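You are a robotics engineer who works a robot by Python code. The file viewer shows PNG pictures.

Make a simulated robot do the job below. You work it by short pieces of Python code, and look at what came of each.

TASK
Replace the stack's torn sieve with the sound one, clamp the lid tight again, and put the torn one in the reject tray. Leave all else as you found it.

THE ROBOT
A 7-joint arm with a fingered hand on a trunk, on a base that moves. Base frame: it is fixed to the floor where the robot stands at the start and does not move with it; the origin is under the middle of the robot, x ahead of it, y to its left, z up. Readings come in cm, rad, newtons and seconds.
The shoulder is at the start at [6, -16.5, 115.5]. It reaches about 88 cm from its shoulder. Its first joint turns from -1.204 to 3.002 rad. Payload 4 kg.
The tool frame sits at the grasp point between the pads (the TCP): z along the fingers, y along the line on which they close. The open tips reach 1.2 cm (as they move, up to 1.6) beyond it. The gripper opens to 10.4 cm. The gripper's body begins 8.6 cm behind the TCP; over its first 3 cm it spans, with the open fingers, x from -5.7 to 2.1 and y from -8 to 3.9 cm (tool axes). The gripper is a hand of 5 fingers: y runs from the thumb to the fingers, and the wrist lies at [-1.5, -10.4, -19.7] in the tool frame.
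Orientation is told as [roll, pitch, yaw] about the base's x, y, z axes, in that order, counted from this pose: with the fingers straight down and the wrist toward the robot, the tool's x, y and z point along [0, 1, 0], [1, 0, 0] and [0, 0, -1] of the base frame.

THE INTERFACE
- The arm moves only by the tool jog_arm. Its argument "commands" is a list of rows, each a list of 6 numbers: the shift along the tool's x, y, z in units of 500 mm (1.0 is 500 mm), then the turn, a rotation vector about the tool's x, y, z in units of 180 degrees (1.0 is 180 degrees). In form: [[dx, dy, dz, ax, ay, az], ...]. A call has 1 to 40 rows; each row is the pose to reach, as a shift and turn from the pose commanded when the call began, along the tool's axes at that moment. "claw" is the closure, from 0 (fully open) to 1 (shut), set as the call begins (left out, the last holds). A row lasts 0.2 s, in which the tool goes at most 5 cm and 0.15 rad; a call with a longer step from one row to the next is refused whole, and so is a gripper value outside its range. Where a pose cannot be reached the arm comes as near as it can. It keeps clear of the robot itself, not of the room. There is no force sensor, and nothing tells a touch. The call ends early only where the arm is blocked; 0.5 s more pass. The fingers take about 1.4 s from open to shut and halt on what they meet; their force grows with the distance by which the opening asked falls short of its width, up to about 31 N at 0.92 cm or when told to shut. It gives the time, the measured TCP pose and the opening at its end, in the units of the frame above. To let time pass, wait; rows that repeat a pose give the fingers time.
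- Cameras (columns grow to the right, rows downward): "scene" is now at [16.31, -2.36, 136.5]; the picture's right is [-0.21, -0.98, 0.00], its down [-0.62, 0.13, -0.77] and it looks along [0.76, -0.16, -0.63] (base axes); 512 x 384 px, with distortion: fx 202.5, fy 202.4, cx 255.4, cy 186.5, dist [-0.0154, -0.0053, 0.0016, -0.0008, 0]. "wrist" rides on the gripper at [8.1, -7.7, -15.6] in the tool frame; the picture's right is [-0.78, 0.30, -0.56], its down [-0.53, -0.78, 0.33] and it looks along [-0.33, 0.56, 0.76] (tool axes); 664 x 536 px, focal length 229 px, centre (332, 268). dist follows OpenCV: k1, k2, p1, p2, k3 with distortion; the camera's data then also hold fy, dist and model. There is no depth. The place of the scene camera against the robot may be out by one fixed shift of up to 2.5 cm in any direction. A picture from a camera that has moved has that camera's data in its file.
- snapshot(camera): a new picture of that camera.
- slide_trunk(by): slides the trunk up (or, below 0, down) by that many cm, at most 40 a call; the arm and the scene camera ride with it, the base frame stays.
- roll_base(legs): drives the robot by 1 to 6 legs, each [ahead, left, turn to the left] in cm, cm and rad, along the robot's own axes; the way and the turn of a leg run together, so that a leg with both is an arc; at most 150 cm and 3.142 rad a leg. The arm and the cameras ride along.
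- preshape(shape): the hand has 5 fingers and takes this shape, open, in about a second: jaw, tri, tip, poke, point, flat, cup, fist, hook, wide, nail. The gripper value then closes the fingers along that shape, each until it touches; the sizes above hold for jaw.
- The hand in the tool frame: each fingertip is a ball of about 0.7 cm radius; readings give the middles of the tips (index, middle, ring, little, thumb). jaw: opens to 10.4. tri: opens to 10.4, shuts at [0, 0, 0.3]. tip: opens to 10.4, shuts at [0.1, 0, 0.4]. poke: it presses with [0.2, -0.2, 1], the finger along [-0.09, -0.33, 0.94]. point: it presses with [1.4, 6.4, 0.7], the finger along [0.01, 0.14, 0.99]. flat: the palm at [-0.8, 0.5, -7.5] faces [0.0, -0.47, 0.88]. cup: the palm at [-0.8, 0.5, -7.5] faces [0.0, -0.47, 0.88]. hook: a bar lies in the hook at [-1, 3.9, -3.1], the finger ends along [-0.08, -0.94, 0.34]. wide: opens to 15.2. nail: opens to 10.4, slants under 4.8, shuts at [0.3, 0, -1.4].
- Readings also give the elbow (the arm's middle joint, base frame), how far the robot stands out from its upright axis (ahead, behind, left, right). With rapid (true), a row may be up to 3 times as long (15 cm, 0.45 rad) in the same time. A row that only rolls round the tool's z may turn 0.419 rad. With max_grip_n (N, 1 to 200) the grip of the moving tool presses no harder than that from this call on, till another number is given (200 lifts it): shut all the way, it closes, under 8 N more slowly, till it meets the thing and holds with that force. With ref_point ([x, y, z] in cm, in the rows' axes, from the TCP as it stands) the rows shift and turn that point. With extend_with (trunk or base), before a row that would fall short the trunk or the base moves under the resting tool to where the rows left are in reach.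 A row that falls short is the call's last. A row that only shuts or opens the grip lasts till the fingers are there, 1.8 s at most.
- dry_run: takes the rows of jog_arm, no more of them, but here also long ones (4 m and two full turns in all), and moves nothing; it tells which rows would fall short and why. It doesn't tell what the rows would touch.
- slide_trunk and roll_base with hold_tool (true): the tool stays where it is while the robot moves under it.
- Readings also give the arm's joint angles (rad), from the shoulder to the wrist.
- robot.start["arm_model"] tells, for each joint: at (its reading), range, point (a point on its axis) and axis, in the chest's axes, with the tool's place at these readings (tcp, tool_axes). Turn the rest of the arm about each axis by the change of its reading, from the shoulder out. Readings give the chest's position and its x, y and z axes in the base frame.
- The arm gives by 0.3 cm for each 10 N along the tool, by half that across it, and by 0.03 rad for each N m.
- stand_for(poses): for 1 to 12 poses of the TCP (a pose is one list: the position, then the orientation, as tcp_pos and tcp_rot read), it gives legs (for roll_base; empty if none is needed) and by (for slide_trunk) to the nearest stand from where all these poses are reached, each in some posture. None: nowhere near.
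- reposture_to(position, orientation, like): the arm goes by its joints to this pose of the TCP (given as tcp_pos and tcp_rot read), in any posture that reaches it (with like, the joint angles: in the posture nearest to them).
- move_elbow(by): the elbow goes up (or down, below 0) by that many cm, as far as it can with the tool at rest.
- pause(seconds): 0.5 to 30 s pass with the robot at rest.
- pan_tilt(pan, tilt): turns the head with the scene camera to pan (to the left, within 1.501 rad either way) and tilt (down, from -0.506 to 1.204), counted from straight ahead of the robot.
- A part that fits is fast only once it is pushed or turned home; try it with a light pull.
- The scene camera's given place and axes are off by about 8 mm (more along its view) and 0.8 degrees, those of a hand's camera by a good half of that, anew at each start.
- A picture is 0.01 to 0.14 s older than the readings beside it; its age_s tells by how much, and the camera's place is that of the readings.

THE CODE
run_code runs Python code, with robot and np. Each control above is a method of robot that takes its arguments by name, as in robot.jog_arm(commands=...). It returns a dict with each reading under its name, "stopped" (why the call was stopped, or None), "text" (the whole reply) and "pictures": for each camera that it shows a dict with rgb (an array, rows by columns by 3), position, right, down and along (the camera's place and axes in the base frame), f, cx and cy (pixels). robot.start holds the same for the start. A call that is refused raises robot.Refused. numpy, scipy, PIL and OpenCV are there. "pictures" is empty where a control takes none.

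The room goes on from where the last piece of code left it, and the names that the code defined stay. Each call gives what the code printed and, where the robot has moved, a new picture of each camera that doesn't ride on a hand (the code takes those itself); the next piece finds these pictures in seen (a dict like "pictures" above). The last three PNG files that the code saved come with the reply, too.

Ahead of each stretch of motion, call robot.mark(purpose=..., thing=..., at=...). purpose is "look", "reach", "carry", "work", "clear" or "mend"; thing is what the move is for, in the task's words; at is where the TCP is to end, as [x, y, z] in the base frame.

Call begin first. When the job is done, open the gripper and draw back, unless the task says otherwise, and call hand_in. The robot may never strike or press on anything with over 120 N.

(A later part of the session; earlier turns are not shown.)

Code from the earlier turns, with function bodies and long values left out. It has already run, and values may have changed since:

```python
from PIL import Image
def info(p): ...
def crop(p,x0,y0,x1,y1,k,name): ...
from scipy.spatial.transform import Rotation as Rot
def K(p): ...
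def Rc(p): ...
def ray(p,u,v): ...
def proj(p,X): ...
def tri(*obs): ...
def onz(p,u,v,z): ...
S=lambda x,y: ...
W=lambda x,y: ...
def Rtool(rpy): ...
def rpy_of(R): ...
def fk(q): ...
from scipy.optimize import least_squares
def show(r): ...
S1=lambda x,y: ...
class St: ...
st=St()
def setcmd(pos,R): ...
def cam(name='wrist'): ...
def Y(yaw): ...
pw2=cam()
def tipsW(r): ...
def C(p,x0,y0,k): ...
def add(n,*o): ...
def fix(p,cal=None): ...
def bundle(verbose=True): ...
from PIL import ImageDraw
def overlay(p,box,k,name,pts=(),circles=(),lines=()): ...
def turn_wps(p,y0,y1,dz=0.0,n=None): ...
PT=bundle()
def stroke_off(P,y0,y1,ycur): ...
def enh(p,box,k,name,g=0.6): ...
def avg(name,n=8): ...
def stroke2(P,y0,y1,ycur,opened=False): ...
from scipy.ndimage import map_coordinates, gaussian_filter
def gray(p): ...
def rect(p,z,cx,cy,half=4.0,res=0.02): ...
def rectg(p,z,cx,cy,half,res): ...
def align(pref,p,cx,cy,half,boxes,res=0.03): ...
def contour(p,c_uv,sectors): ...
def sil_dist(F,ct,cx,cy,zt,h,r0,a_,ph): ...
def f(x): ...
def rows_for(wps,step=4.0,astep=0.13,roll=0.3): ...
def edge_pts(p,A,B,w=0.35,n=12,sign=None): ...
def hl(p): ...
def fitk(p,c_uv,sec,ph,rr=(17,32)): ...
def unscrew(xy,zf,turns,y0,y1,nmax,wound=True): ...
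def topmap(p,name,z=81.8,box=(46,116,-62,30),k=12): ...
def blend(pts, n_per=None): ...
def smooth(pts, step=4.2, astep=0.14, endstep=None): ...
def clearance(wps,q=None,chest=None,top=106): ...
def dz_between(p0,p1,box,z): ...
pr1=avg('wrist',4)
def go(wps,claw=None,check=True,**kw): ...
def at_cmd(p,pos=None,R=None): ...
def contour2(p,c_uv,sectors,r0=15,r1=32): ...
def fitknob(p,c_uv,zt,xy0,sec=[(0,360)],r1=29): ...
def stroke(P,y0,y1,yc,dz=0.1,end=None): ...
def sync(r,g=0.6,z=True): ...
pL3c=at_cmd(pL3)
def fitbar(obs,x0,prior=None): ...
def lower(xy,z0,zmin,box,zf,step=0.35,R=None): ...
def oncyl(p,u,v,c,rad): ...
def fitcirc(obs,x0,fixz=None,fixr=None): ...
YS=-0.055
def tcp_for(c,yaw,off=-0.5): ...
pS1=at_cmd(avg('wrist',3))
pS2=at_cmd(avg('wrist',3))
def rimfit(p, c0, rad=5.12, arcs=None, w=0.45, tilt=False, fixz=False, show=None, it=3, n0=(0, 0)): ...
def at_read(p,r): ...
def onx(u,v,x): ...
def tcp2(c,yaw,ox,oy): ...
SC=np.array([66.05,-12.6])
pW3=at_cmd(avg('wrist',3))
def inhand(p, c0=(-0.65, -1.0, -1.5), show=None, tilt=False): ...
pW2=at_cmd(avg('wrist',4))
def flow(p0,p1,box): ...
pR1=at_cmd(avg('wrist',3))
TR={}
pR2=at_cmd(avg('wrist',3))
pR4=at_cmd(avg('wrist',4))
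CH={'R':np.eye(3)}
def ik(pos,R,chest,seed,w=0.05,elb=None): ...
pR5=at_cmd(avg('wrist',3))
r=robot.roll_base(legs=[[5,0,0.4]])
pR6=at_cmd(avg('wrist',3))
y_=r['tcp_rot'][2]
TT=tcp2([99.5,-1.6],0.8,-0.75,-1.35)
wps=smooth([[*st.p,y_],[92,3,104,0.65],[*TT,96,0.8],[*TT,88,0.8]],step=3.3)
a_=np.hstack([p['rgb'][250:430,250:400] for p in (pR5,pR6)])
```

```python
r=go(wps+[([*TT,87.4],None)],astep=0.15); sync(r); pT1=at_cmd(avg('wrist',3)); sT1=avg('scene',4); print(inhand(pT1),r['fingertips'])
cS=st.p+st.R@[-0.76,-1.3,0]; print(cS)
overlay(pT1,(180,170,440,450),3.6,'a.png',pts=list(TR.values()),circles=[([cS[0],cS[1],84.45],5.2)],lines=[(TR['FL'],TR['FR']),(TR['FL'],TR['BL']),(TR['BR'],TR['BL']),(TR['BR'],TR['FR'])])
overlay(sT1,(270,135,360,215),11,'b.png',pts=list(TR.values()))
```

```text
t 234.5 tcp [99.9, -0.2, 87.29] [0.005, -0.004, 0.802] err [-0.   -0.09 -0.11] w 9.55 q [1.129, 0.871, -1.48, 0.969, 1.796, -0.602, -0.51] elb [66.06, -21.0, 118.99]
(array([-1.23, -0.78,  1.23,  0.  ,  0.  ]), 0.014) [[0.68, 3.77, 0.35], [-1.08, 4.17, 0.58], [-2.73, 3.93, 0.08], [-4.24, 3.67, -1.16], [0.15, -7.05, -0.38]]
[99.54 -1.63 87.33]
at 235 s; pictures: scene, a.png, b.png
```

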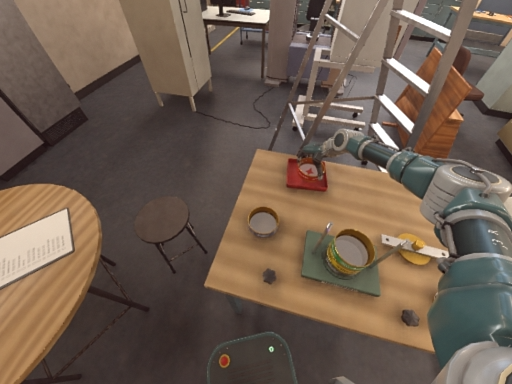

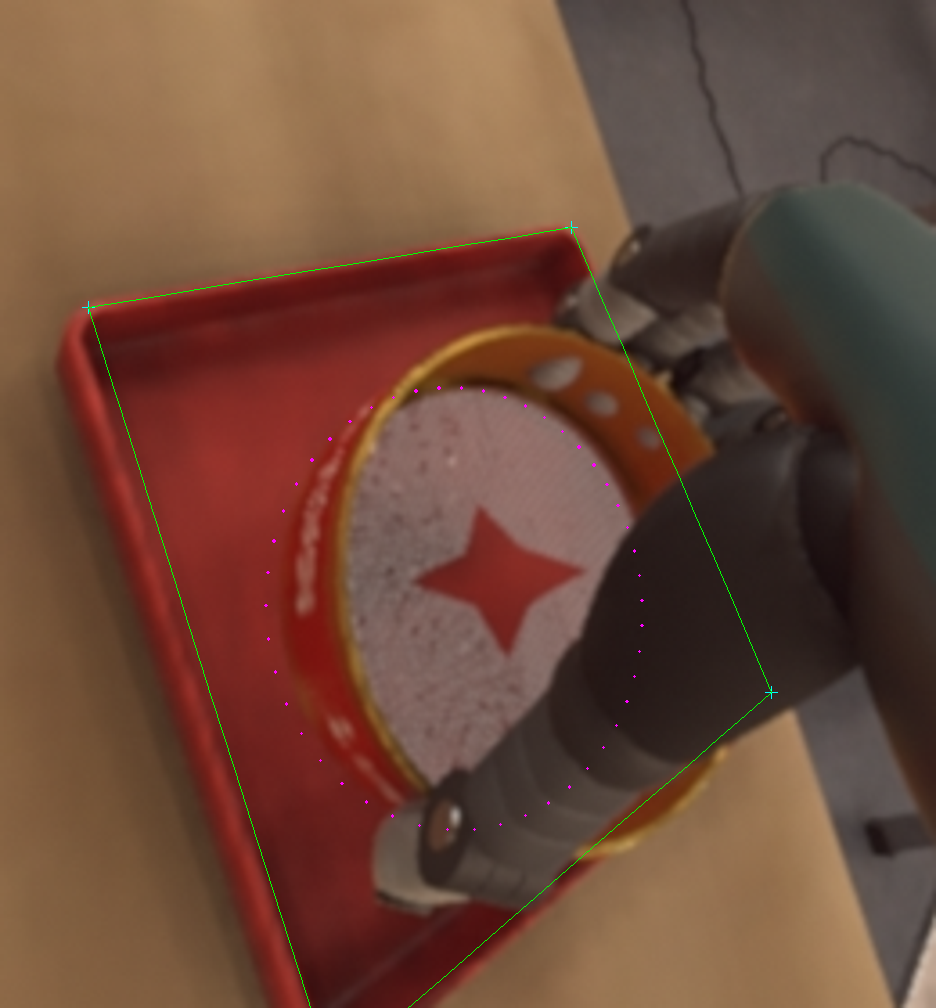

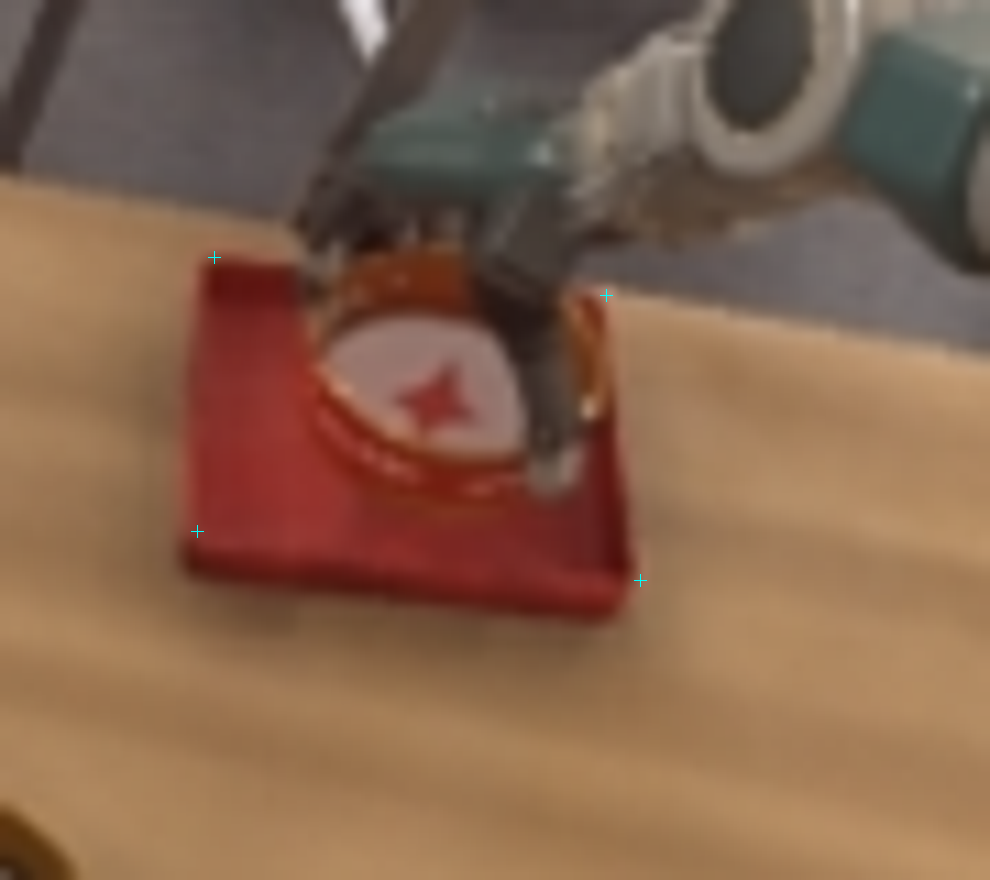

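```python
r=go([([*st.p[:2],85.5],None,0.7)],check=False)
zc=lower(st.p[:2].copy(),85.15,84.3,(190,225,270,300),84); print(zc); pT2=avg('wrist',3); print(inhand(pT2))
crop(pT2,180,170,440,450,3.6,'a.png')
```

```text
t 236.2 tcp [99.97, -0.08, 85.58] [0.003, -0.006, 0.802] err [0.07 0.08 0.08] w 9.48 q [1.094, 0.845, -1.457, 0.923, 1.815, -0.588, -0.553] elb [66.25, -20.89, 117.96]
cmd 85.15 read [99.97, -0.05, 85.33] [0.005, -0.004, 0.802] moved -0.159 of -0.35
85.341
(array([-1.2 , -0.82,  1.22,  0.  ,  0.  ]), 0.027)
at 237 s; pictures: scene, a.png
```

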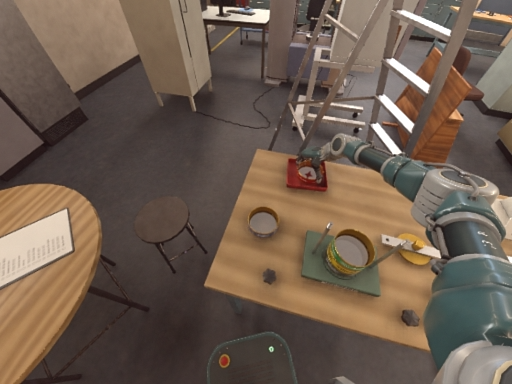

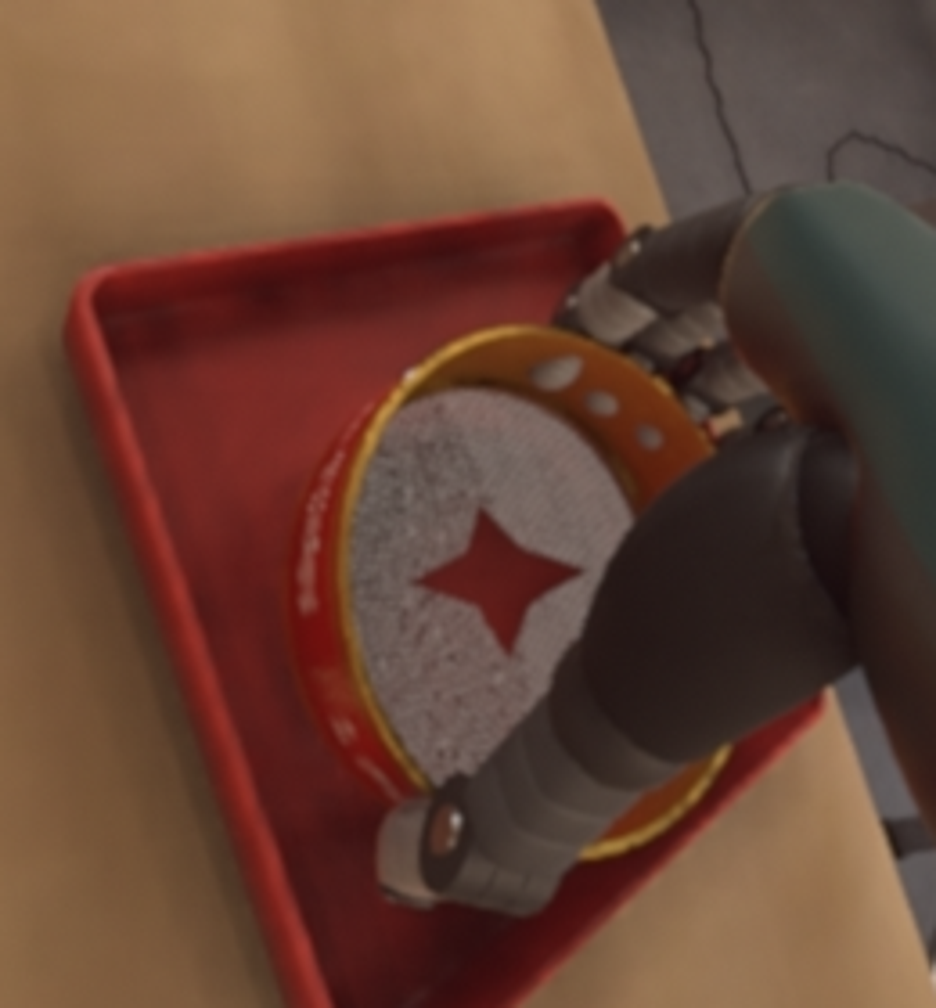

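```python
robot.mark(purpose='clear',thing='torn sieve',at=[*st.p[:2],92])
r=go([([*st.p[:2],85.3],None)]*5,claw=0.08,check=False); print(r['fingertips']); pT3=at_cmd(cam())
crop(pT3,180,170,440,450,3.6,'a.png')
SP=np.array([73.92,12.95])
for yw in (0.345,0.0):
    g2=tcp2(SP,yw,-0.7,-1.1)
    wps=smooth([[*st.p,0.8],[*st.p[:2],93,0.8],[*g2,94,yw],[*g2,84.5,yw]]); clearance(wps,top=103.5)
```

```text
t 238.2 tcp [99.96, -0.08, 85.42] [0.003, -0.004, 0.802] err [0.06 0.08 0.12] w 14.61 q [1.091, 0.84, -1.454, 0.913, 1.817, -0.588, -0.562] elb [66.09, -20.34, 117.5]
[[0.61, 7.63, -0.89], [-1.07, 7.69, -0.76], [-2.66, 7.69, -1.14], [-4.46, 7.23, -3.1], [0.18, -8.29, -1.5]]
min axis distance 6.2 at 10 ik err 0.01 joint margin 0.43 end q [ 0.92  0.84 -1.57  1.95  0.3  -1.16  1.48] elbow [ 64.44 -21.55 113.78]
min axis distance 6.6 at 9 ik err 0.01 joint margin 0.45 end q [ 0.92  0.75 -1.55  1.91  0.31 -1.43  1.76] elbow [ 65.03 -18.81 112.51]
at 239 s; pictures: scene, a.png
```

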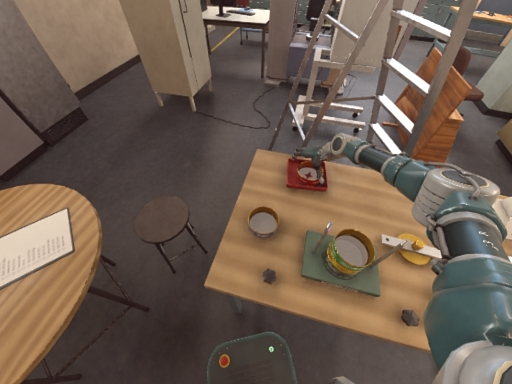

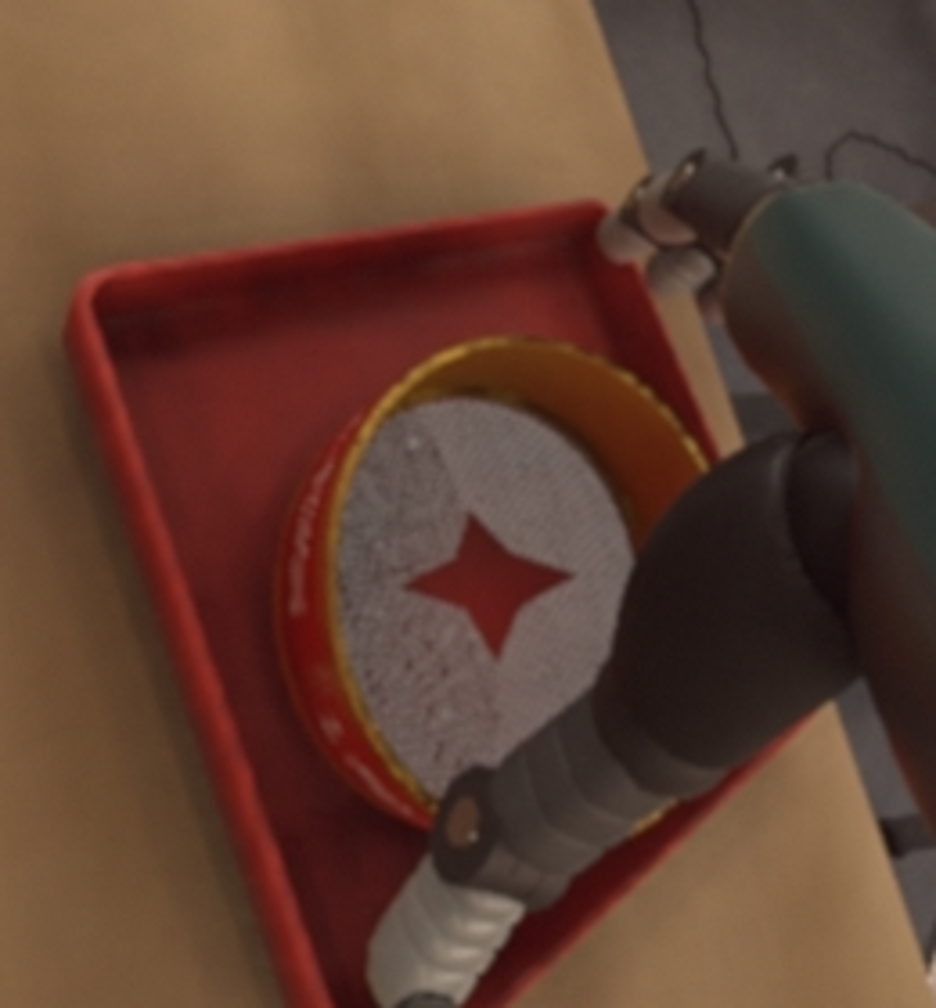

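```python
g2=tcp2(SP,YS,-0.7,-1.1)
robot.mark(purpose='reach',thing='sound sieve',at=[*g2,84.4])
wps=smooth([[*st.p,0.8],[*st.p[:2],93,0.8],[88,7,99,0.4],[*g2,99,YS]]); clearance(wps,top=103.5)
r=go(wps,astep=0.15)
r=robot.roll_base(legs=[[-5,0,-0.4]],hold_tool=True); show(r); st.r=r; setcmd(r['tcp_pos'],Rtool(r['tcp_rot'])); CH['R']=np.array(r['chest axes']).T
pP1=at_cmd(avg('wrist',3)); print(rimfit(pP1,[*SP,86],rad=5.2,arcs=[(-100,170)],fixz=True,w=0.7))
overlay(pP1,(0,0,664,536),1.6,'a.png',pts=list(TR.values())+[PT['bBL'],PT['bFL']],circles=[([*SP,86],5.2)])
wps=smooth([[*st.p,YS],[*g2,90,YS],[*g2,84.4,YS]]); clearance(wps,top=103.5)
```

```text
min axis distance 15.1 at 0 ik err 0.01 joint margin 0.32 end q [ 1.21  0.8  -1.5   2.15  0.63 -1.69  1.76] elbow [ 68.01 -19.19 119.88]
t 241.5 tcp [75.19, 13.87, 99.01] [-0.008, -0.003, -0.058] err [0.13 0.28 0.01] w 14.16 q [1.314, 0.801, -1.602, 2.145, 0.674, -1.66, 1.813] elb [68.06, -18.69, 122.2]
{'stopped': None, 'clock': 245.4, 'tcp_pos': [74.95, 13.9, 99.16], 'tcp_rot': [-0.005, -0.006, -0.048], 'grip_width': 14.16, 'joint angles': [1.368, 0.271, -1.616, 1.719, 0.705, -1.489, 1.567], 'elbow': [58.68, -18.01, 121.36], 'chest position': [20.48, 4.88, 128.39], 'robot x, y, heading': [19.78, 4.87, 0.003]}
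(array([73.84, 12.9 , 86.  ,  0.  , -0.  ]), 0.026)
min axis distance 9.2 at 3 ik err 0.0 joint margin 0.58 end q [ 1.15  0.22 -1.76  1.49  0.48 -1.25  1.64] elbow [ 56.91 -16.81 114.16]
at 245 s; pictures: scene, a.png
```

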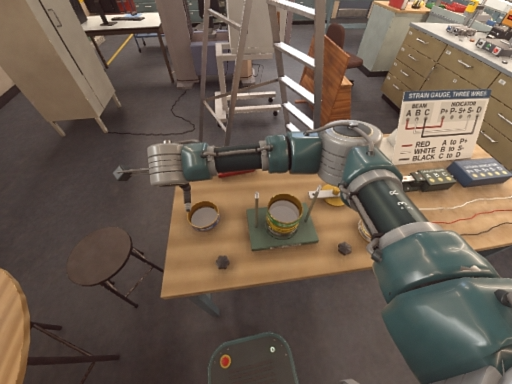

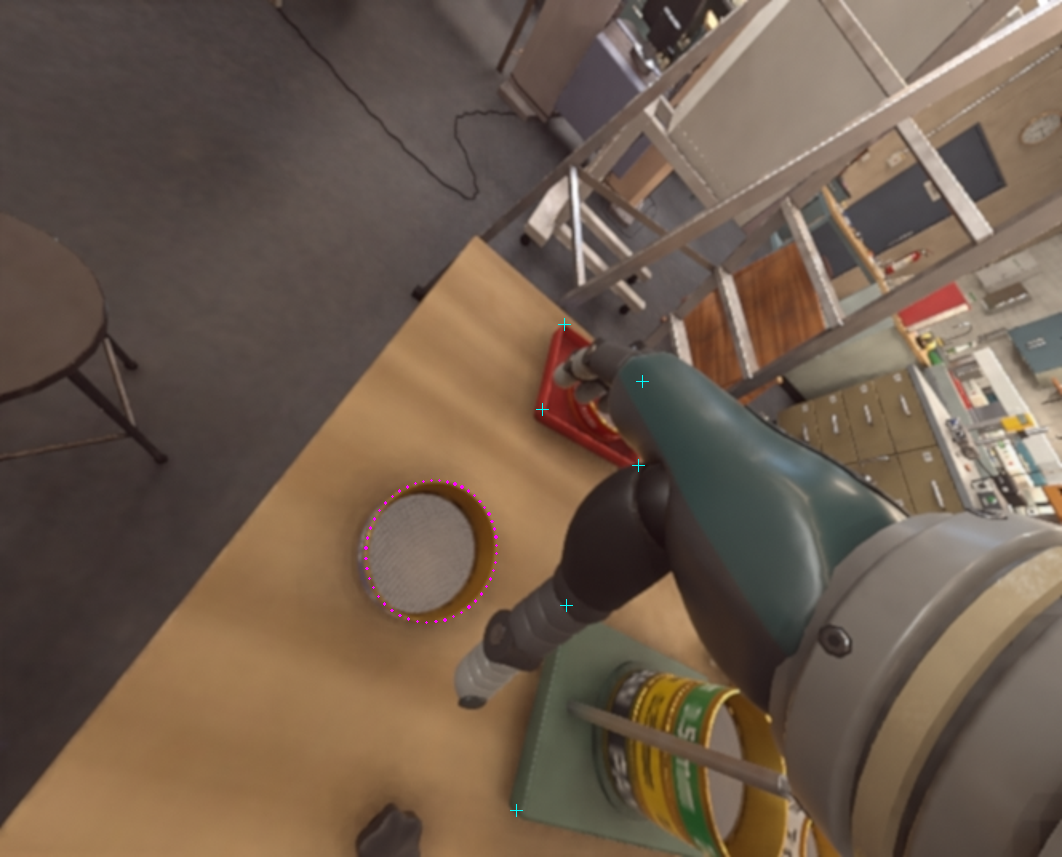

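```python
SP=np.array([73.87,12.92]); g2=tcp2(SP,YS,-0.7,-1.05)
r=go(smooth([[*st.p,YS],[*g2,92,YS],[*g2,87,YS]])+[([*g2,84.45],Y(YS),1.3)],astep=0.15); sync(r,0.5); pP2=at_cmd(avg('wrist',3)); print(inhand(pP2),r['fingertips'])
r=go([(st.p,None)],claw=1.0,max_grip_n=16); print(r['fingertips']); pP3=at_cmd(avg('wrist',4)); print(inhand(pP3))
crop(pP2,200,200,440,440,3.8,'a.png'); crop(pP3,200,200,440,440,3.8,'b.png')
```

```text
t 247.6 tcp [74.89, 13.51, 84.46] [-0.001, 0.003, -0.058] err [-0.07 -0.05  0.01] w 14.2 q [1.141, 0.223, -1.747, 1.499, 0.482, -1.271, 1.639] elb [56.4, -16.65, 113.98]
(array([-0.96, -0.64,  1.59,  0.  , -0.  ]), 0.029) [[0.61, 7.63, -0.89], [-1.07, 7.69, -0.76], [-2.72, 7.7, -1.22], [-4.42, 7.31, -3.29], [0.01, -7.74, -0.97]]
t 250.6 tcp [74.88, 13.51, 84.5] [-0.001, 0.005, -0.058] err [-0.04 -0.03  0.05] w 10.73 q [1.141, 0.223, -1.747, 1.499, 0.483, -1.271, 1.637] elb [56.74, -17.19, 114.13]
[[0.65, 4.61, 0.49], [-1.11, 4.63, 0.43], [-2.85, 4.29, -0.01], [-4.29, 4.41, -1.3], [0.21, -7.01, -0.4]]
(array([-0.97, -0.58,  1.42, -0.  , -0.  ]), 0.014)
at 251 s; pictures: scene, a.png, b.png
```

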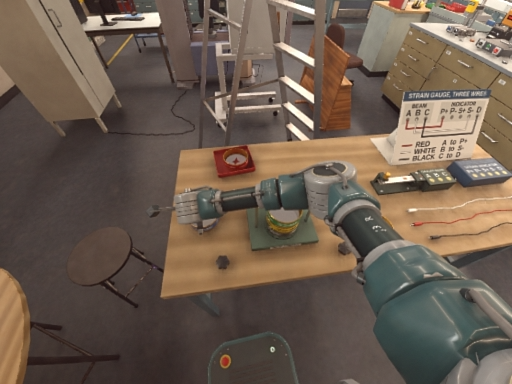

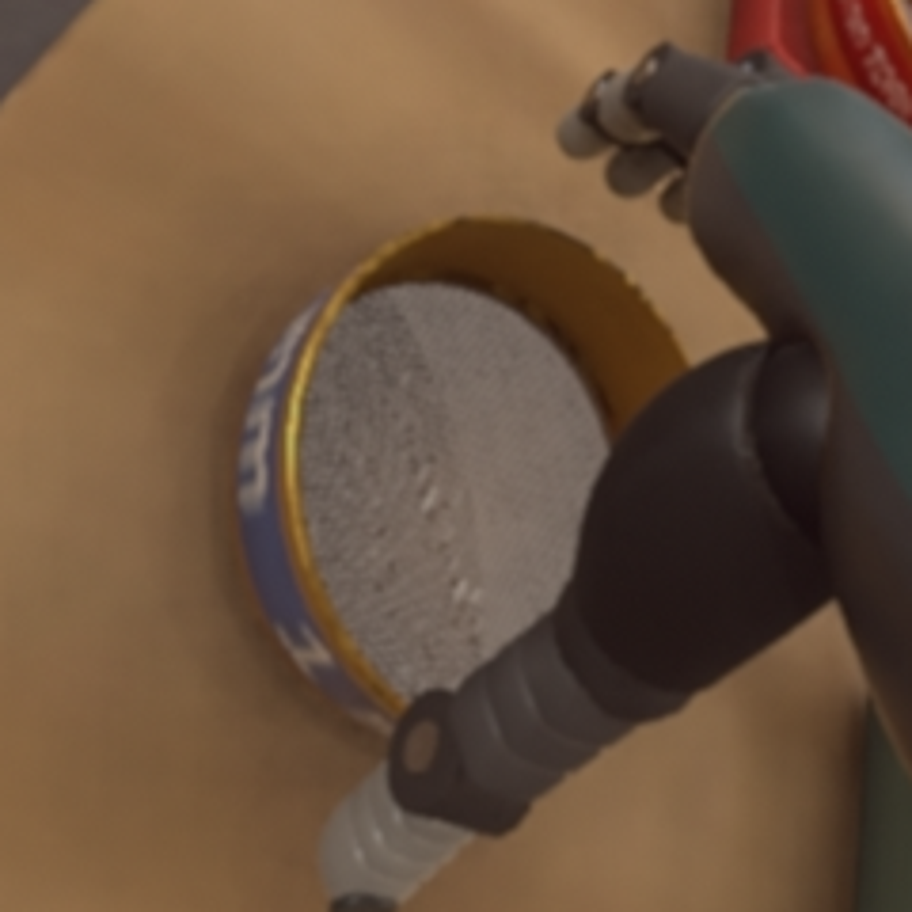

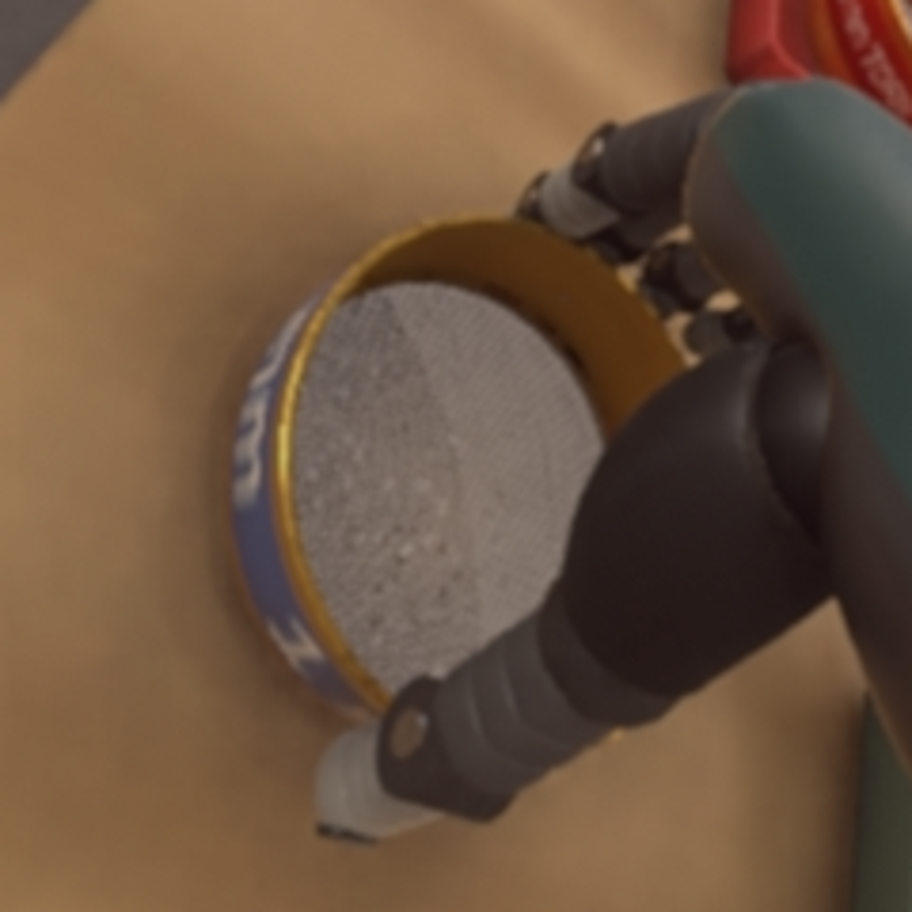

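```python
robot.mark(purpose='carry',thing='sound sieve',at=[67.1,-11.9,96.3])
r=go([(st.p+[0,0,1.5],None,0.4)],check=False); print(r['fingertips']); pP4=at_cmd(avg('wrist',4)); print(inhand(pP4))
crop(pP4,200,200,440,440,3.8,'b.png')
```

```text
t 251.9 tcp [74.93, 13.49, 85.88] [-0.003, -0.002, -0.06] err [ 0.01 -0.05 -0.08] w 10.27 q [1.168, 0.232, -1.747, 1.531, 0.499, -1.29, 1.644] elb [56.93, -17.2, 114.96]
[[0.68, 4.37, 0.53], [-1.14, 4.51, 0.38], [-2.79, 4.17, 0.05], [-4.29, 4.41, -1.3], [-0.1, -7.17, -0.43]]
(array([-1.01, -0.76,  1.28, -0.  ,  0.  ]), 0.011)
at 252 s; pictures: scene, b.png
```

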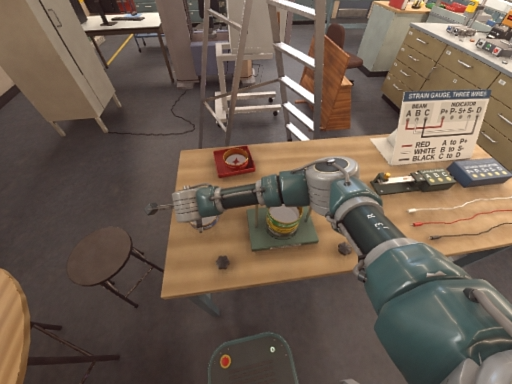

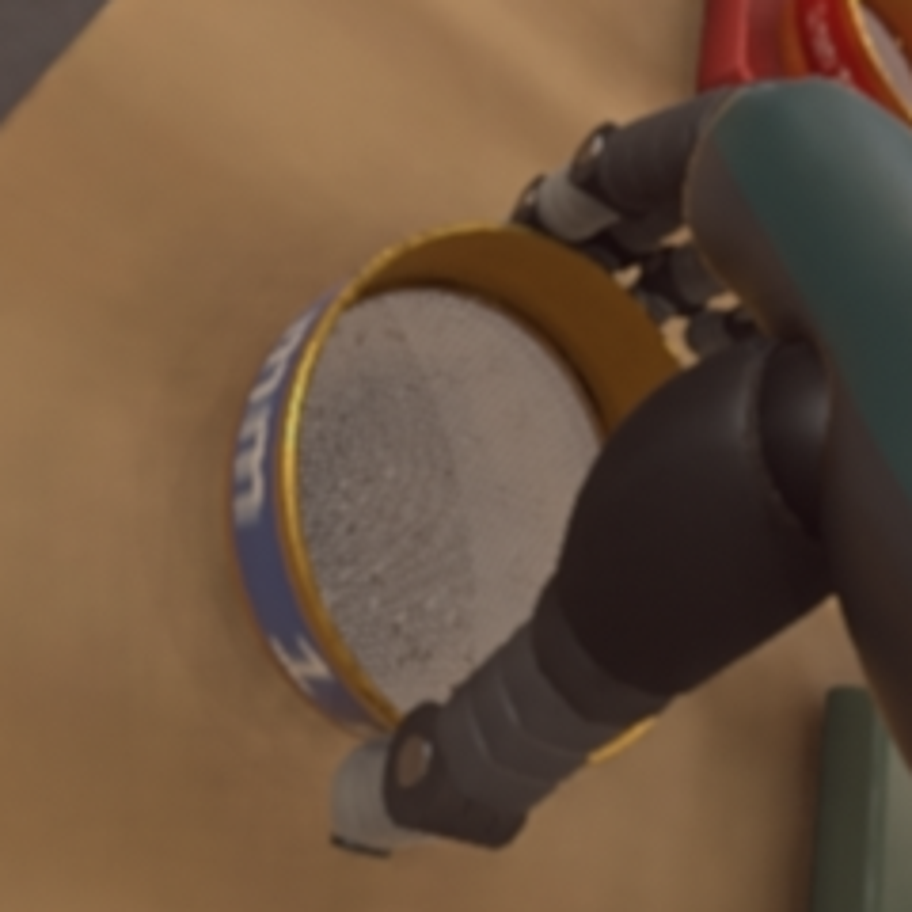

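```python
g_=tcp2(SC,YS,-0.76,-1.15)
wps=smooth([[*st.p,YS],[st.p[0],st.p[1],98,YS],[72,7,108.5,YS],[*g_,108.5,YS],[*g_,102,YS]],step=3.3)+[([*g_,99.6],Y(YS),1.2)]; clearance(wps,top=103.5)
r=go(wps,astep=0.15); sync(r,0.5); rP5=r; pP5=at_cmd(avg('wrist',5)); sP5=avg('scene',6); print(inhand(pP5),r['fingertips'])
crop(pP5,200,200,440,440,4,'a.png'); enh(sP5,(245,165,325,250),11,'b.png',0.9)
```

```text
min axis distance 11.9 at 0 ik err 0.0 joint margin 0.21 end q [ 1.3   1.12 -1.59  2.26  0.67 -1.26  1.37] elbow [ 42.56 -41.23 123.84]
t 255.6 tcp [67.23, -11.93, 99.51] [-0.003, 0.0, -0.06] err [-0.01 -0.03 -0.09] w 10.09 q [1.279, 1.117, -1.571, 2.269, 0.663, -1.278, 1.367] elb [42.2, -41.08, 123.49]
(array([-1.11, -0.66,  1.42, -0.  ,  0.  ]), 0.013) [[0.54, 4.37, 0.48], [-0.99, 4.41, 0.55], [-2.77, 4.08, 0.07], [-4.29, 4.41, -1.3], [-0.01, -7.04, -0.41]]
at 256 s; pictures: scene, a.png, b.png
```

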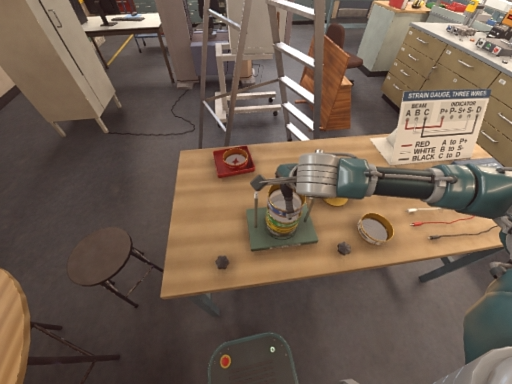

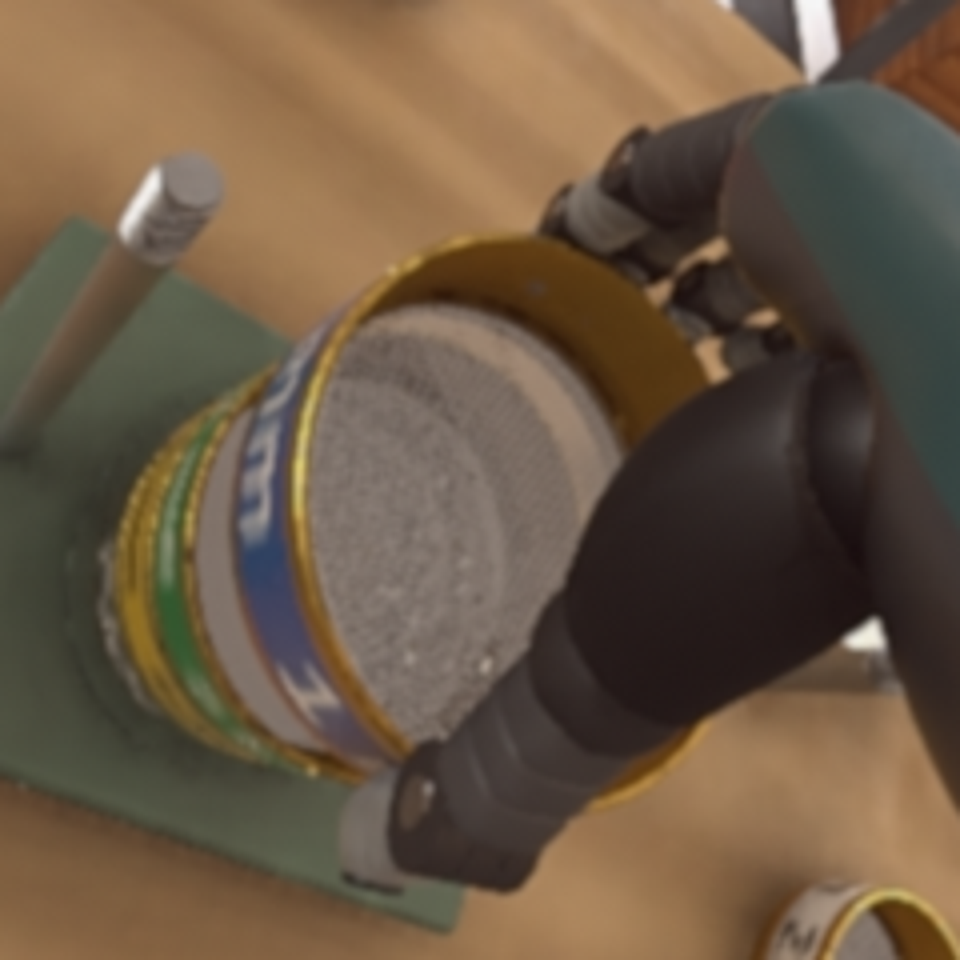

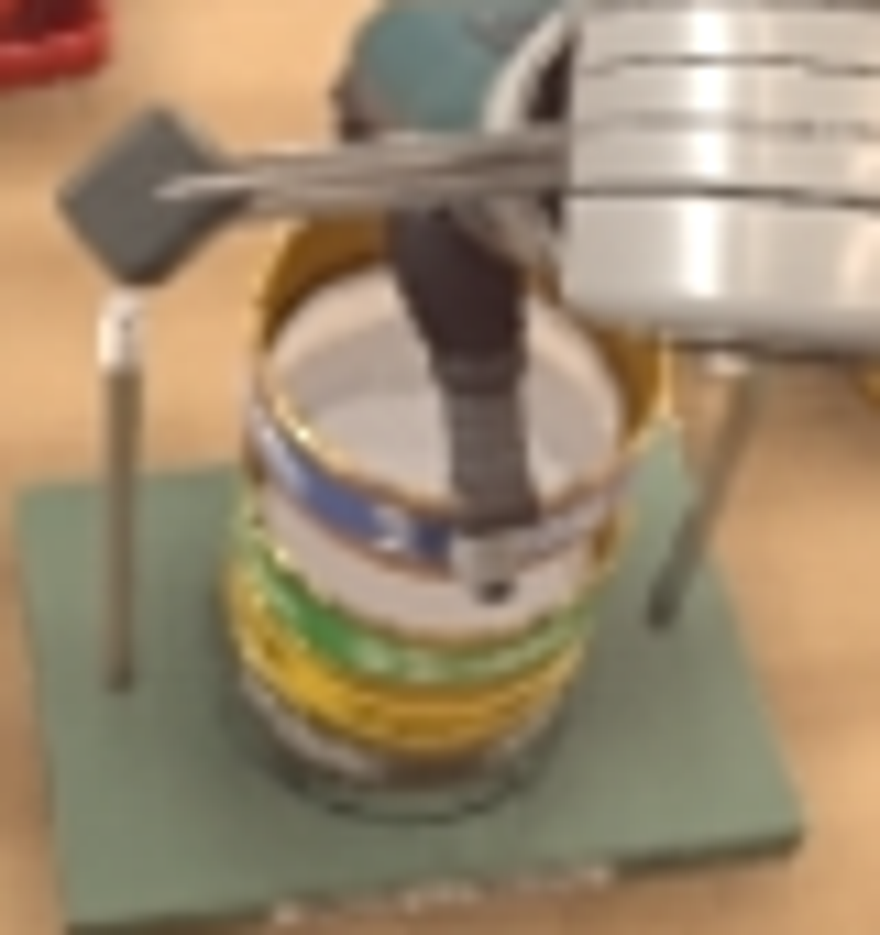

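```python
def edge_on(p,F,x,rad,z,arcs,sig,w=0.35):
    im=p['rgb'].astype(float); Rn=Rot.from_rotvec([x[3],x[4],0]).as_matrix(); U=[]
    chans=[gaussian_filter(c_,0.4) for c_ in sig(im)]
    for a_ in np.radians(np.concatenate([np.arange(a0,a1,3.0) for a0,a1 in arcs])):
        ss=np.arange(-w,w,0.015); Pn=x[:3]+np.c_[(rad+ss)*np.cos(a_),(rad+ss)*np.sin(a_),z+0*ss]@Rn.T; uv=proj(F,Pn)
        g=[np.gradient(gaussian_filter(map_coordinates(c_,[uv[:,1],uv[:,0]],order=3),2)) for c_ in chans]
        sc=g[0] if len(g)==1 else np.linalg.norm(g,axis=0)
        U.append(uv[2+np.argmax(sc[2:-2])])
    return np.array(U)
sat=lambda im:[(im[...,0]-im[...,2])/(im[...,0]+im[...,2]+20)]
negB=lambda im:[-im[...,2]]
posL=lambda im:[im[...,0]+im[...,1]]
FEAT=dict(A=dict(r=4.98,z=0.0,arcs=[(70,160)],sig=negB),B=dict(r=4.7,z=-3.2,arcs=[(-42,48)],sig=negB),D=dict(r=5.0,z=0.0,arcs=[(18,45),(-150,-128)],sig=posL))
def sievepose(p,x0,level=False,free=(),show=None,feat=None,w0=0.45,Fcam=None):
    feat=feat or FEAT; F=Fcam or fix(at_cmd(p,[0,0,0],Y(0))); o=F['position']; x=np.r_[x0,0,0][:5].astype(float); par={k:[v['r'],v['z']] for k,v in feat.items()}
    for w in (w0,0.3,0.2):
        U={k:edge_on(p,F,x,par[k][0],par[k][1],v['arcs'],v['sig'],w) for k,v in feat.items()}
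        D={k:np.array([ray(F,u,v)[1] for u,v in U[k]]) for k in U}
        def f(y):
            n=Rot.from_rotvec([y[3],y[4],0]).as_matrix()[:,2]; res=[]; pp={k:list(v) for k,v in par.items()}
            for i,(k,j) in enumerate(free): pp[k][j]=y[5+i]
            for k in U:
                c_=y[:3]+n*pp[k][1]; Pn=o+D[k]*(((c_-o)@n)/(D[k]@n))[:,None]; res.append(np.linalg.norm(Pn-c_,axis=1)-pp[k][0])
            return np.concatenate(res+[(100 if level else 0.01)*y[3:5]])
        s_=least_squares(f,np.r_[x,[par[k][j] for k,j in free]],loss='cauchy',f_scale=0.025); x=s_.x[:5]
        for i,(k,j) in enumerate(free): par[k][j]=s_.x[5+i]
    if show:
        k_=4; I=Image.fromarray(p['rgb']).crop((230,230,410,420)).resize((180*k_,190*k_),Image.BICUBIC); d=ImageDraw.Draw(I)
        for k in U:
            for u,v in (U[k]+.5-[230,230])*k_: d.ellipse([u-1.5,v-1.5,u+1.5,v+1.5],fill=(0,255,255))
        I.save(show)
    n=Rot.from_rotvec([x[3],x[4],0]).as_matrix()[:,2]
    return dict(rim=x[:3].round(2),tilt=np.degrees(x[3:5]).round(1),skirt=(x[:3]-4*n).round(2),res=round(float(np.median(abs(s_.fun))),3),par={k:np.round(v,2).tolist() for k,v in par.items()} if free else None)
for nme,p,x0 in [('P2',pP2,[-1,-.65,1.55]),('R2',pR2,[-1.05,-.7,1.6]),('W3',pW3,[-1.1,-.8,1.6])]:
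    print(nme,sievepose(p,x0,level=True,free=[('B',0),('B',1)],show={'P2':'a.png','W3':'b.png'}.get(nme)))
```

```text
P2 {'rim': array([-1.1 , -0.5 ,  2.03]), 'tilt': array([ 0., -0.]), 'skirt': array([-1.1 , -0.5 , -1.97]), 'res': 0.015, 'par': {'A': [4.98, 0.0], 'B': [4.73, -3.5], 'D': [5.0, 0.0]}}
R2 {'rim': array([-1.21, -0.52,  2.02]), 'tilt': array([ 0., -0.]), 'skirt': array([-1.21, -0.52, -1.98]), 'res': 0.02, 'par': {'A': [4.98, 0.0], 'B': [4.54, -3.18], 'D': [5.0, 0.0]}}
W3 {'rim': array([-1.24, -0.64,  2.12]), 'tilt': array([ 0., -0.]), 'skirt': array([-1.24, -0.64, -1.88]), 'res': 0.026, 'par': {'A': [4.98, 0.0], 'B': [4.53, -3.13], 'D': [5.0, 0.0]}}
at 256 s; pictures: a.png, b.png
```

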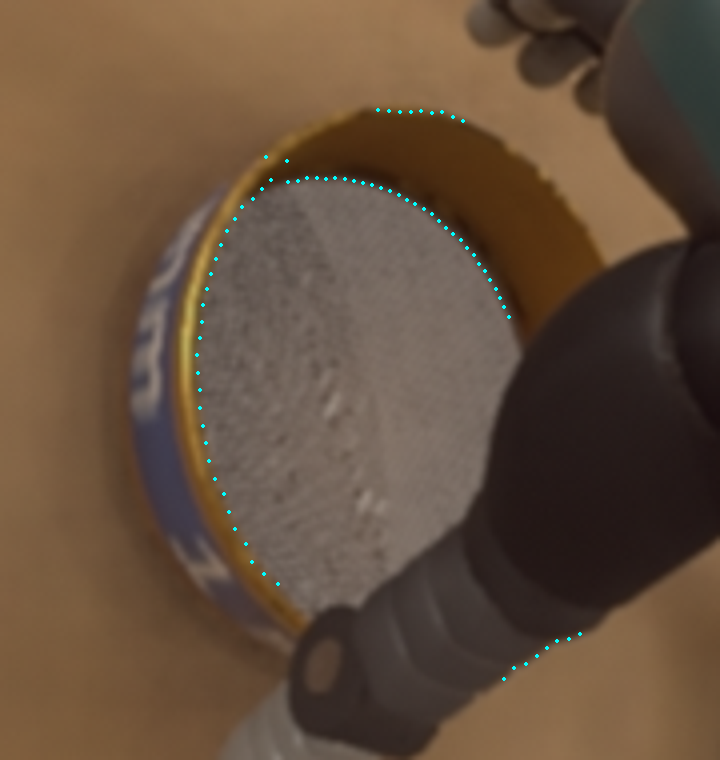

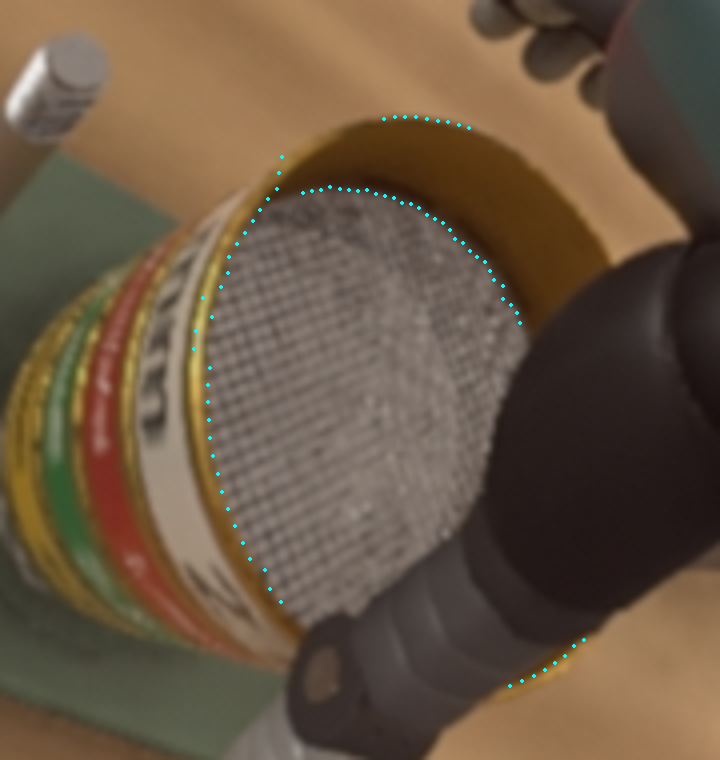

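```python
FEAT=dict(A=dict(r=5.05,z=0.0,arcs=[(82,160)],sig=negB),B=dict(r=4.7,z=-3.3,arcs=[(-42,45)],sig=negB),D=dict(r=5.1,z=0.0,arcs=[(20,58)],sig=posL),C=dict(r=5.12,z=-2.7,arcs=[(84,150)],sig=lambda im:[-(im[...,2]+15)/(im[...,0]+15)]))
Ft=fix(at_cmd(pP2,[0,0,0],Y(0))); o_=Ft['position']
cal=[(pP2,[-0.9,-0.7,1.53],'ABCD'),(pR2,[-1.0,-0.72,1.62],'ABD'),(pW3,[-1.05,-0.85,1.63],'ABCD'),(pS2,[0.1,-0.7,0.85],'ABCD'),(pS1,[-0.1,-0.65,-4.4],'ABCD'),(pR1,[-1.05,-0.65,-3.05],'ABD')]
XY=[np.array(c_[1][:2],float) for c_ in cal]
for w in (0.4,0.22):
    DD=[]
    for (p,x0,ks),xy in zip(cal,XY):
        x=np.r_[xy,x0[2],0,0]; DD.append({k:np.array([ray(Ft,u,v)[1] for u,v in edge_on(p,Ft,x,FEAT[k]['r'],FEAT[k]['z'],FEAT[k]['arcs'],FEAT[k]['sig'],w)]) for k in ks})
    def f(y):
        pr={'A':(y[0],0),'D':(y[1],0),'B':(y[2],y[3]),'C':(y[5],y[4])}; res=[]
        for i,D in enumerate(DD):
            for k in D:
                z=cal[i][1][2]+y[6+3*i+2]+pr[k][1]; Pn=o_+D[k]*((z-o_[2])/D[k][:,2])[:,None]; res.append(np.hypot(Pn[:,0]-y[6+3*i],Pn[:,1]-y[7+3*i])-pr[k][0])
        return np.concatenate(res+[y[8::3]*1.0,[(y[5]-y[0]-0.12)*1]])
    s_=least_squares(f,np.r_[5.05,5.1,4.7,-3.3,-2.7,5.15,np.concatenate([np.r_[xy,0] for xy in XY])],loss='cauchy',f_scale=0.025); y=s_.x
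    FEAT['A']['r'],FEAT['D']['r'],FEAT['B']['r'],FEAT['B']['z'],FEAT['C']['z'],FEAT['C']['r']=y[:6]; XY=[y[6+3*i:8+3*i] for i in range(len(cal))]
    print(y[:6],y[6:].reshape(-1,3).round(2).tolist(),np.median(abs(s_.fun)))
noC={k:v for k,v in FEAT.items() if k!='C'}
for nme,p,x0,ft in [('P2',pP2,[-.9,-.7,1.55],FEAT),('R2',pR2,[-1.0,-.7,1.6],noC),('W3',pW3,[-1.1,-.8,1.6],FEAT),('P3',pP3,[-.9,-.6,1.5],FEAT),('P4',pP4,[-1.1,-.7,1.4],FEAT),('P5',pP5,[-1.1,-.7,1.4],FEAT),('W2',pW2,[-1.1,-.9,1.5],FEAT)]:
    print(nme,sievepose(p,x0,feat=ft,show={'P2':'a.png','P5':'b.png'}.get(nme),w0=0.35))
```

```text
[ 5.12  5.17  4.88 -3.5  -2.52  5.4 ] [[-0.83, -0.81, -0.13], [-1.11, -0.84, 0.01], [-1.24, -0.95, 0.29], [0.12, -0.83, 0.19], [-0.06, -0.81, 0.01], [-1.03, -0.75, -0.09]] 0.020105812737200246
[ 5.18  5.21  4.94 -3.63 -2.59  5.44] [[-0.8, -0.87, -0.13], [-1.08, -0.9, 0.02], [-1.11, -1.03, 0.08], [0.19, -0.89, 0.14], [-0.04, -0.87, -0.0], [-0.97, -0.83, -0.16]] 0.01693577971496385
P2 {'rim': array([-0.77, -0.89,  1.3 ]), 'tilt': array([-0.2, -0.3]), 'skirt': array([-0.75, -0.9 , -2.7 ]), 'res': 0.015, 'par': None}
R2 {'rim': array([-0.79, -0.82,  1.16]), 'tilt': array([-2.8, -0.1]), 'skirt': array([-0.78, -1.01, -2.84]), 'res': 0.018, 'par': None}
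W3 {'rim': array([-1.18, -0.97,  1.99]), 'tilt': array([-0.5,  0.6]), 'skirt': array([-1.23, -1.01, -2.01]), 'res': 0.023, 'par': None}
P3 {'rim': array([-0.77, -0.81,  1.15]), 'tilt': array([-0.3, -0.6]), 'skirt': array([-0.73, -0.84, -2.85]), 'res': 0.014, 'par': None}
P4 {'rim': array([-0.91, -0.96,  1.1 ]), 'tilt': array([0.9, 0.1]), 'skirt': array([-0.92, -0.89, -2.9 ]), 'res': 0.013, 'par': None}
P5 {'rim': array([-0.94, -0.86,  1.07]), 'tilt': array([1., 0.]), 'skirt': array([-0.94, -0.79, -2.93]), 'res': 0.013, 'par': None}
W2 {'rim': array([-0.75, -1.14,  0.78]), 'tilt': array([-2.9, -2. ]), 'skirt': array([-0.62, -1.34, -3.22]), 'res': 0.033, 'par': None}
at 256 s; pictures: a.png, b.png
```

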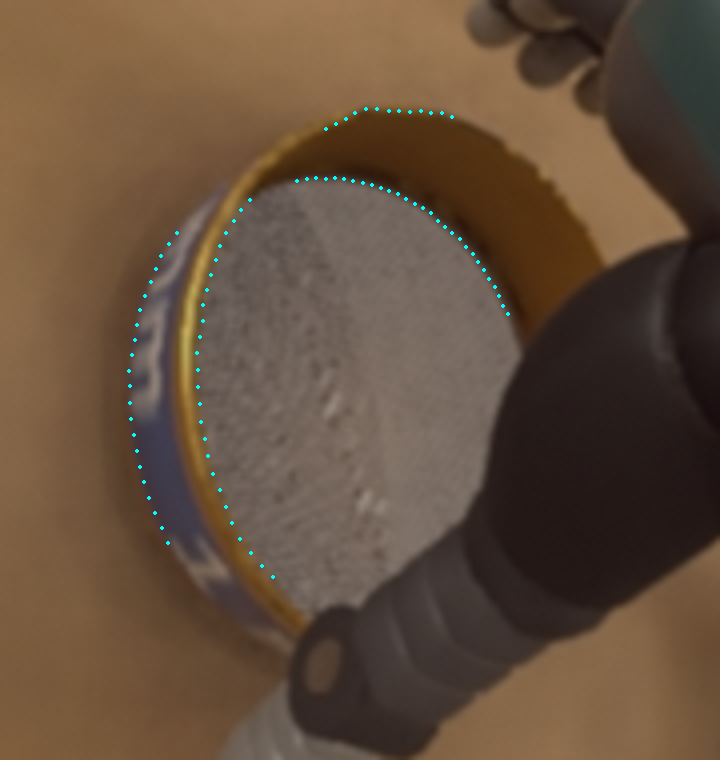

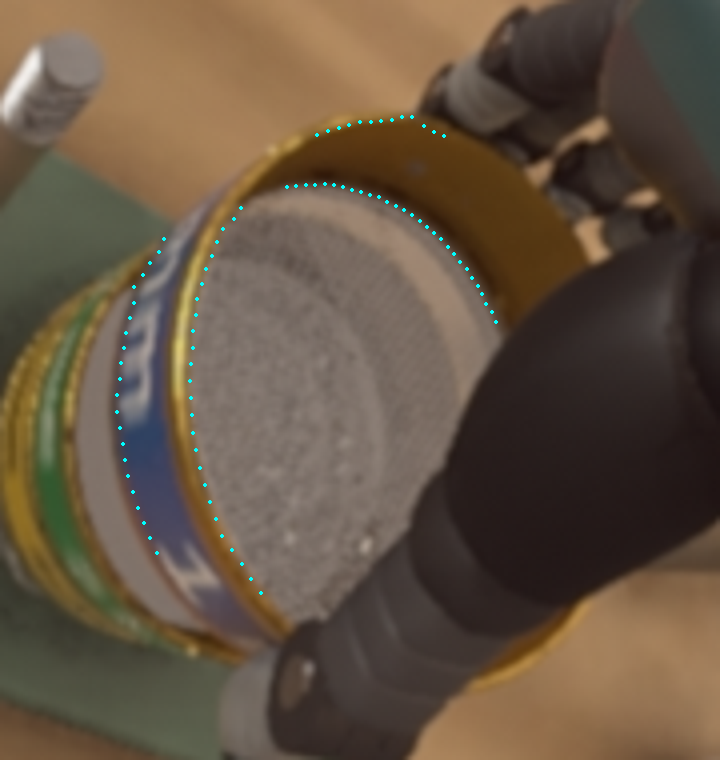

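```python
def fit_xy(p,x0,z,ks,tilt=(0,0),arcsA=None,w=0.35):
    x=np.r_[x0,z,np.radians(tilt)]; n=Rot.from_rotvec([x[3],x[4],0]).as_matrix()[:,2]
    for w_ in (w,0.2):
        D={k:np.array([ray(Ft,u,v)[1] for u,v in edge_on(p,Ft,x,FEAT[k]['r'],FEAT[k]['z'],arcsA if (arcsA and k=='A') else FEAT[k]['arcs'],FEAT[k]['sig'],w_)]) for k in ks}
        def f(y):
            res=[]
            for k in D:
                c_=np.r_[y,z]+n*FEAT[k]['z']; Pn=o_+D[k]*(((c_-o_)@n)/(D[k]@n))[:,None]; res.append(np.linalg.norm(Pn-c_,axis=1)-FEAT[k]['r'])
            return np.concatenate(res)
        s_=least_squares(f,x[:2],loss='cauchy',f_scale=0.025); x[:2]=s_.x
    return x[:2].round(2),(x[:3]-4*n)[:2].round(2),round(float(np.median(abs(s_.fun))),3)
print('P2',fit_xy(pP2,[-.9,-.8],1.52,'ABCD'))
print('P5 held',fit_xy(pP5,[-1,-.8],1.3,'ABCD',(1,0)))
print('P5 green',fit_xy(pP5,[-1.1,-.8],94.78-99.55,'A',arcsA=[(85,168)]))
print('W3 seated',fit_xy(pW3,[-1.1,-.95],1.63,'ABCD'),'W2 red',fit_xy(pW2,[-1.1,-.95],97.95-101.9,'A',arcsA=[(85,160)]),'R1 red',fit_xy(pR1,[-1,-.8],97.95-101.02,'A',arcsA=[(85,168)]),fit_xy(pR1,[-1,-.8],97.95-101.02,'ABD'),'R2',fit_xy(pR2,[-1,-.8],1.62,'ABD'))
for n_,bx in dict(tip=(228,236,260,268),corner=(210,248,235,268),low=(228,320,248,375),BR=(296,420,320,438)).items(): print(n_,flow(pW3,pP5,bx))
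print(st.p, pW3['position']-pP5['position'])
```

```text
P2 (array([-0.88, -0.85]), array([-0.88, -0.85]), 0.015)
P5 held (array([-1.07, -0.82]), array([-1.07, -0.75]), 0.024)
P5 green (array([-1.14, -0.87]), array([-1.14, -0.87]), 0.013)
W3 seated (array([-1.07, -1.05]), array([-1.07, -1.05]), 0.03) W2 red (array([-0.89, -0.92]), array([-0.89, -0.92]), 0.011) R1 red (array([-0.99, -0.79]), array([-0.99, -0.79]), 0.011) (array([-1.04, -0.81]), array([-1.04, -0.81]), 0.017) R2 (array([-1.07, -0.9 ]), array([-1.07, -0.9 ]), 0.017)
tip [-1.47 -0.27]
corner [-1.51  0.17]
low [-2.08  0.7 ]
BR [-13.49   9.41]
[ 67.24 -11.92  99.56] [-0.12 -0.06 -0.02]
at 256 s; pictures: none, as the robot has not moved
```

```python
xy=st.p[:2]+[-0.06,-0.15]
r=go([([*xy,97.9],None,0.6)],check=False); pP6=at_cmd(avg('wrist',4))
hs=fit_xy(pP6,[-1,-.8],1.3,'ABCD',(1,0)); gr=fit_xy(pP6,[-1.1,-.8],94.78-97.9,'A',arcsA=[(90,168)],w=0.25); print(hs,gr)
crop(pP6,200,200,440,440,4,'a.png')
```

```text
t 256.6 tcp [67.32, -12.17, 97.79] [-0.003, 0.0, -0.06] err [ 0.14 -0.1  -0.11] w 10.08 q [1.241, 1.112, -1.585, 2.248, 0.618, -1.25, 1.379] elb [42.14, -40.81, 123.01]
(array([-1.07, -0.83]), array([-1.07, -0.76]), 0.027) (array([-1.17, -0.73]), array([-1.17, -0.73]), 0.009)
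at 257 s; pictures: scene, a.png
```

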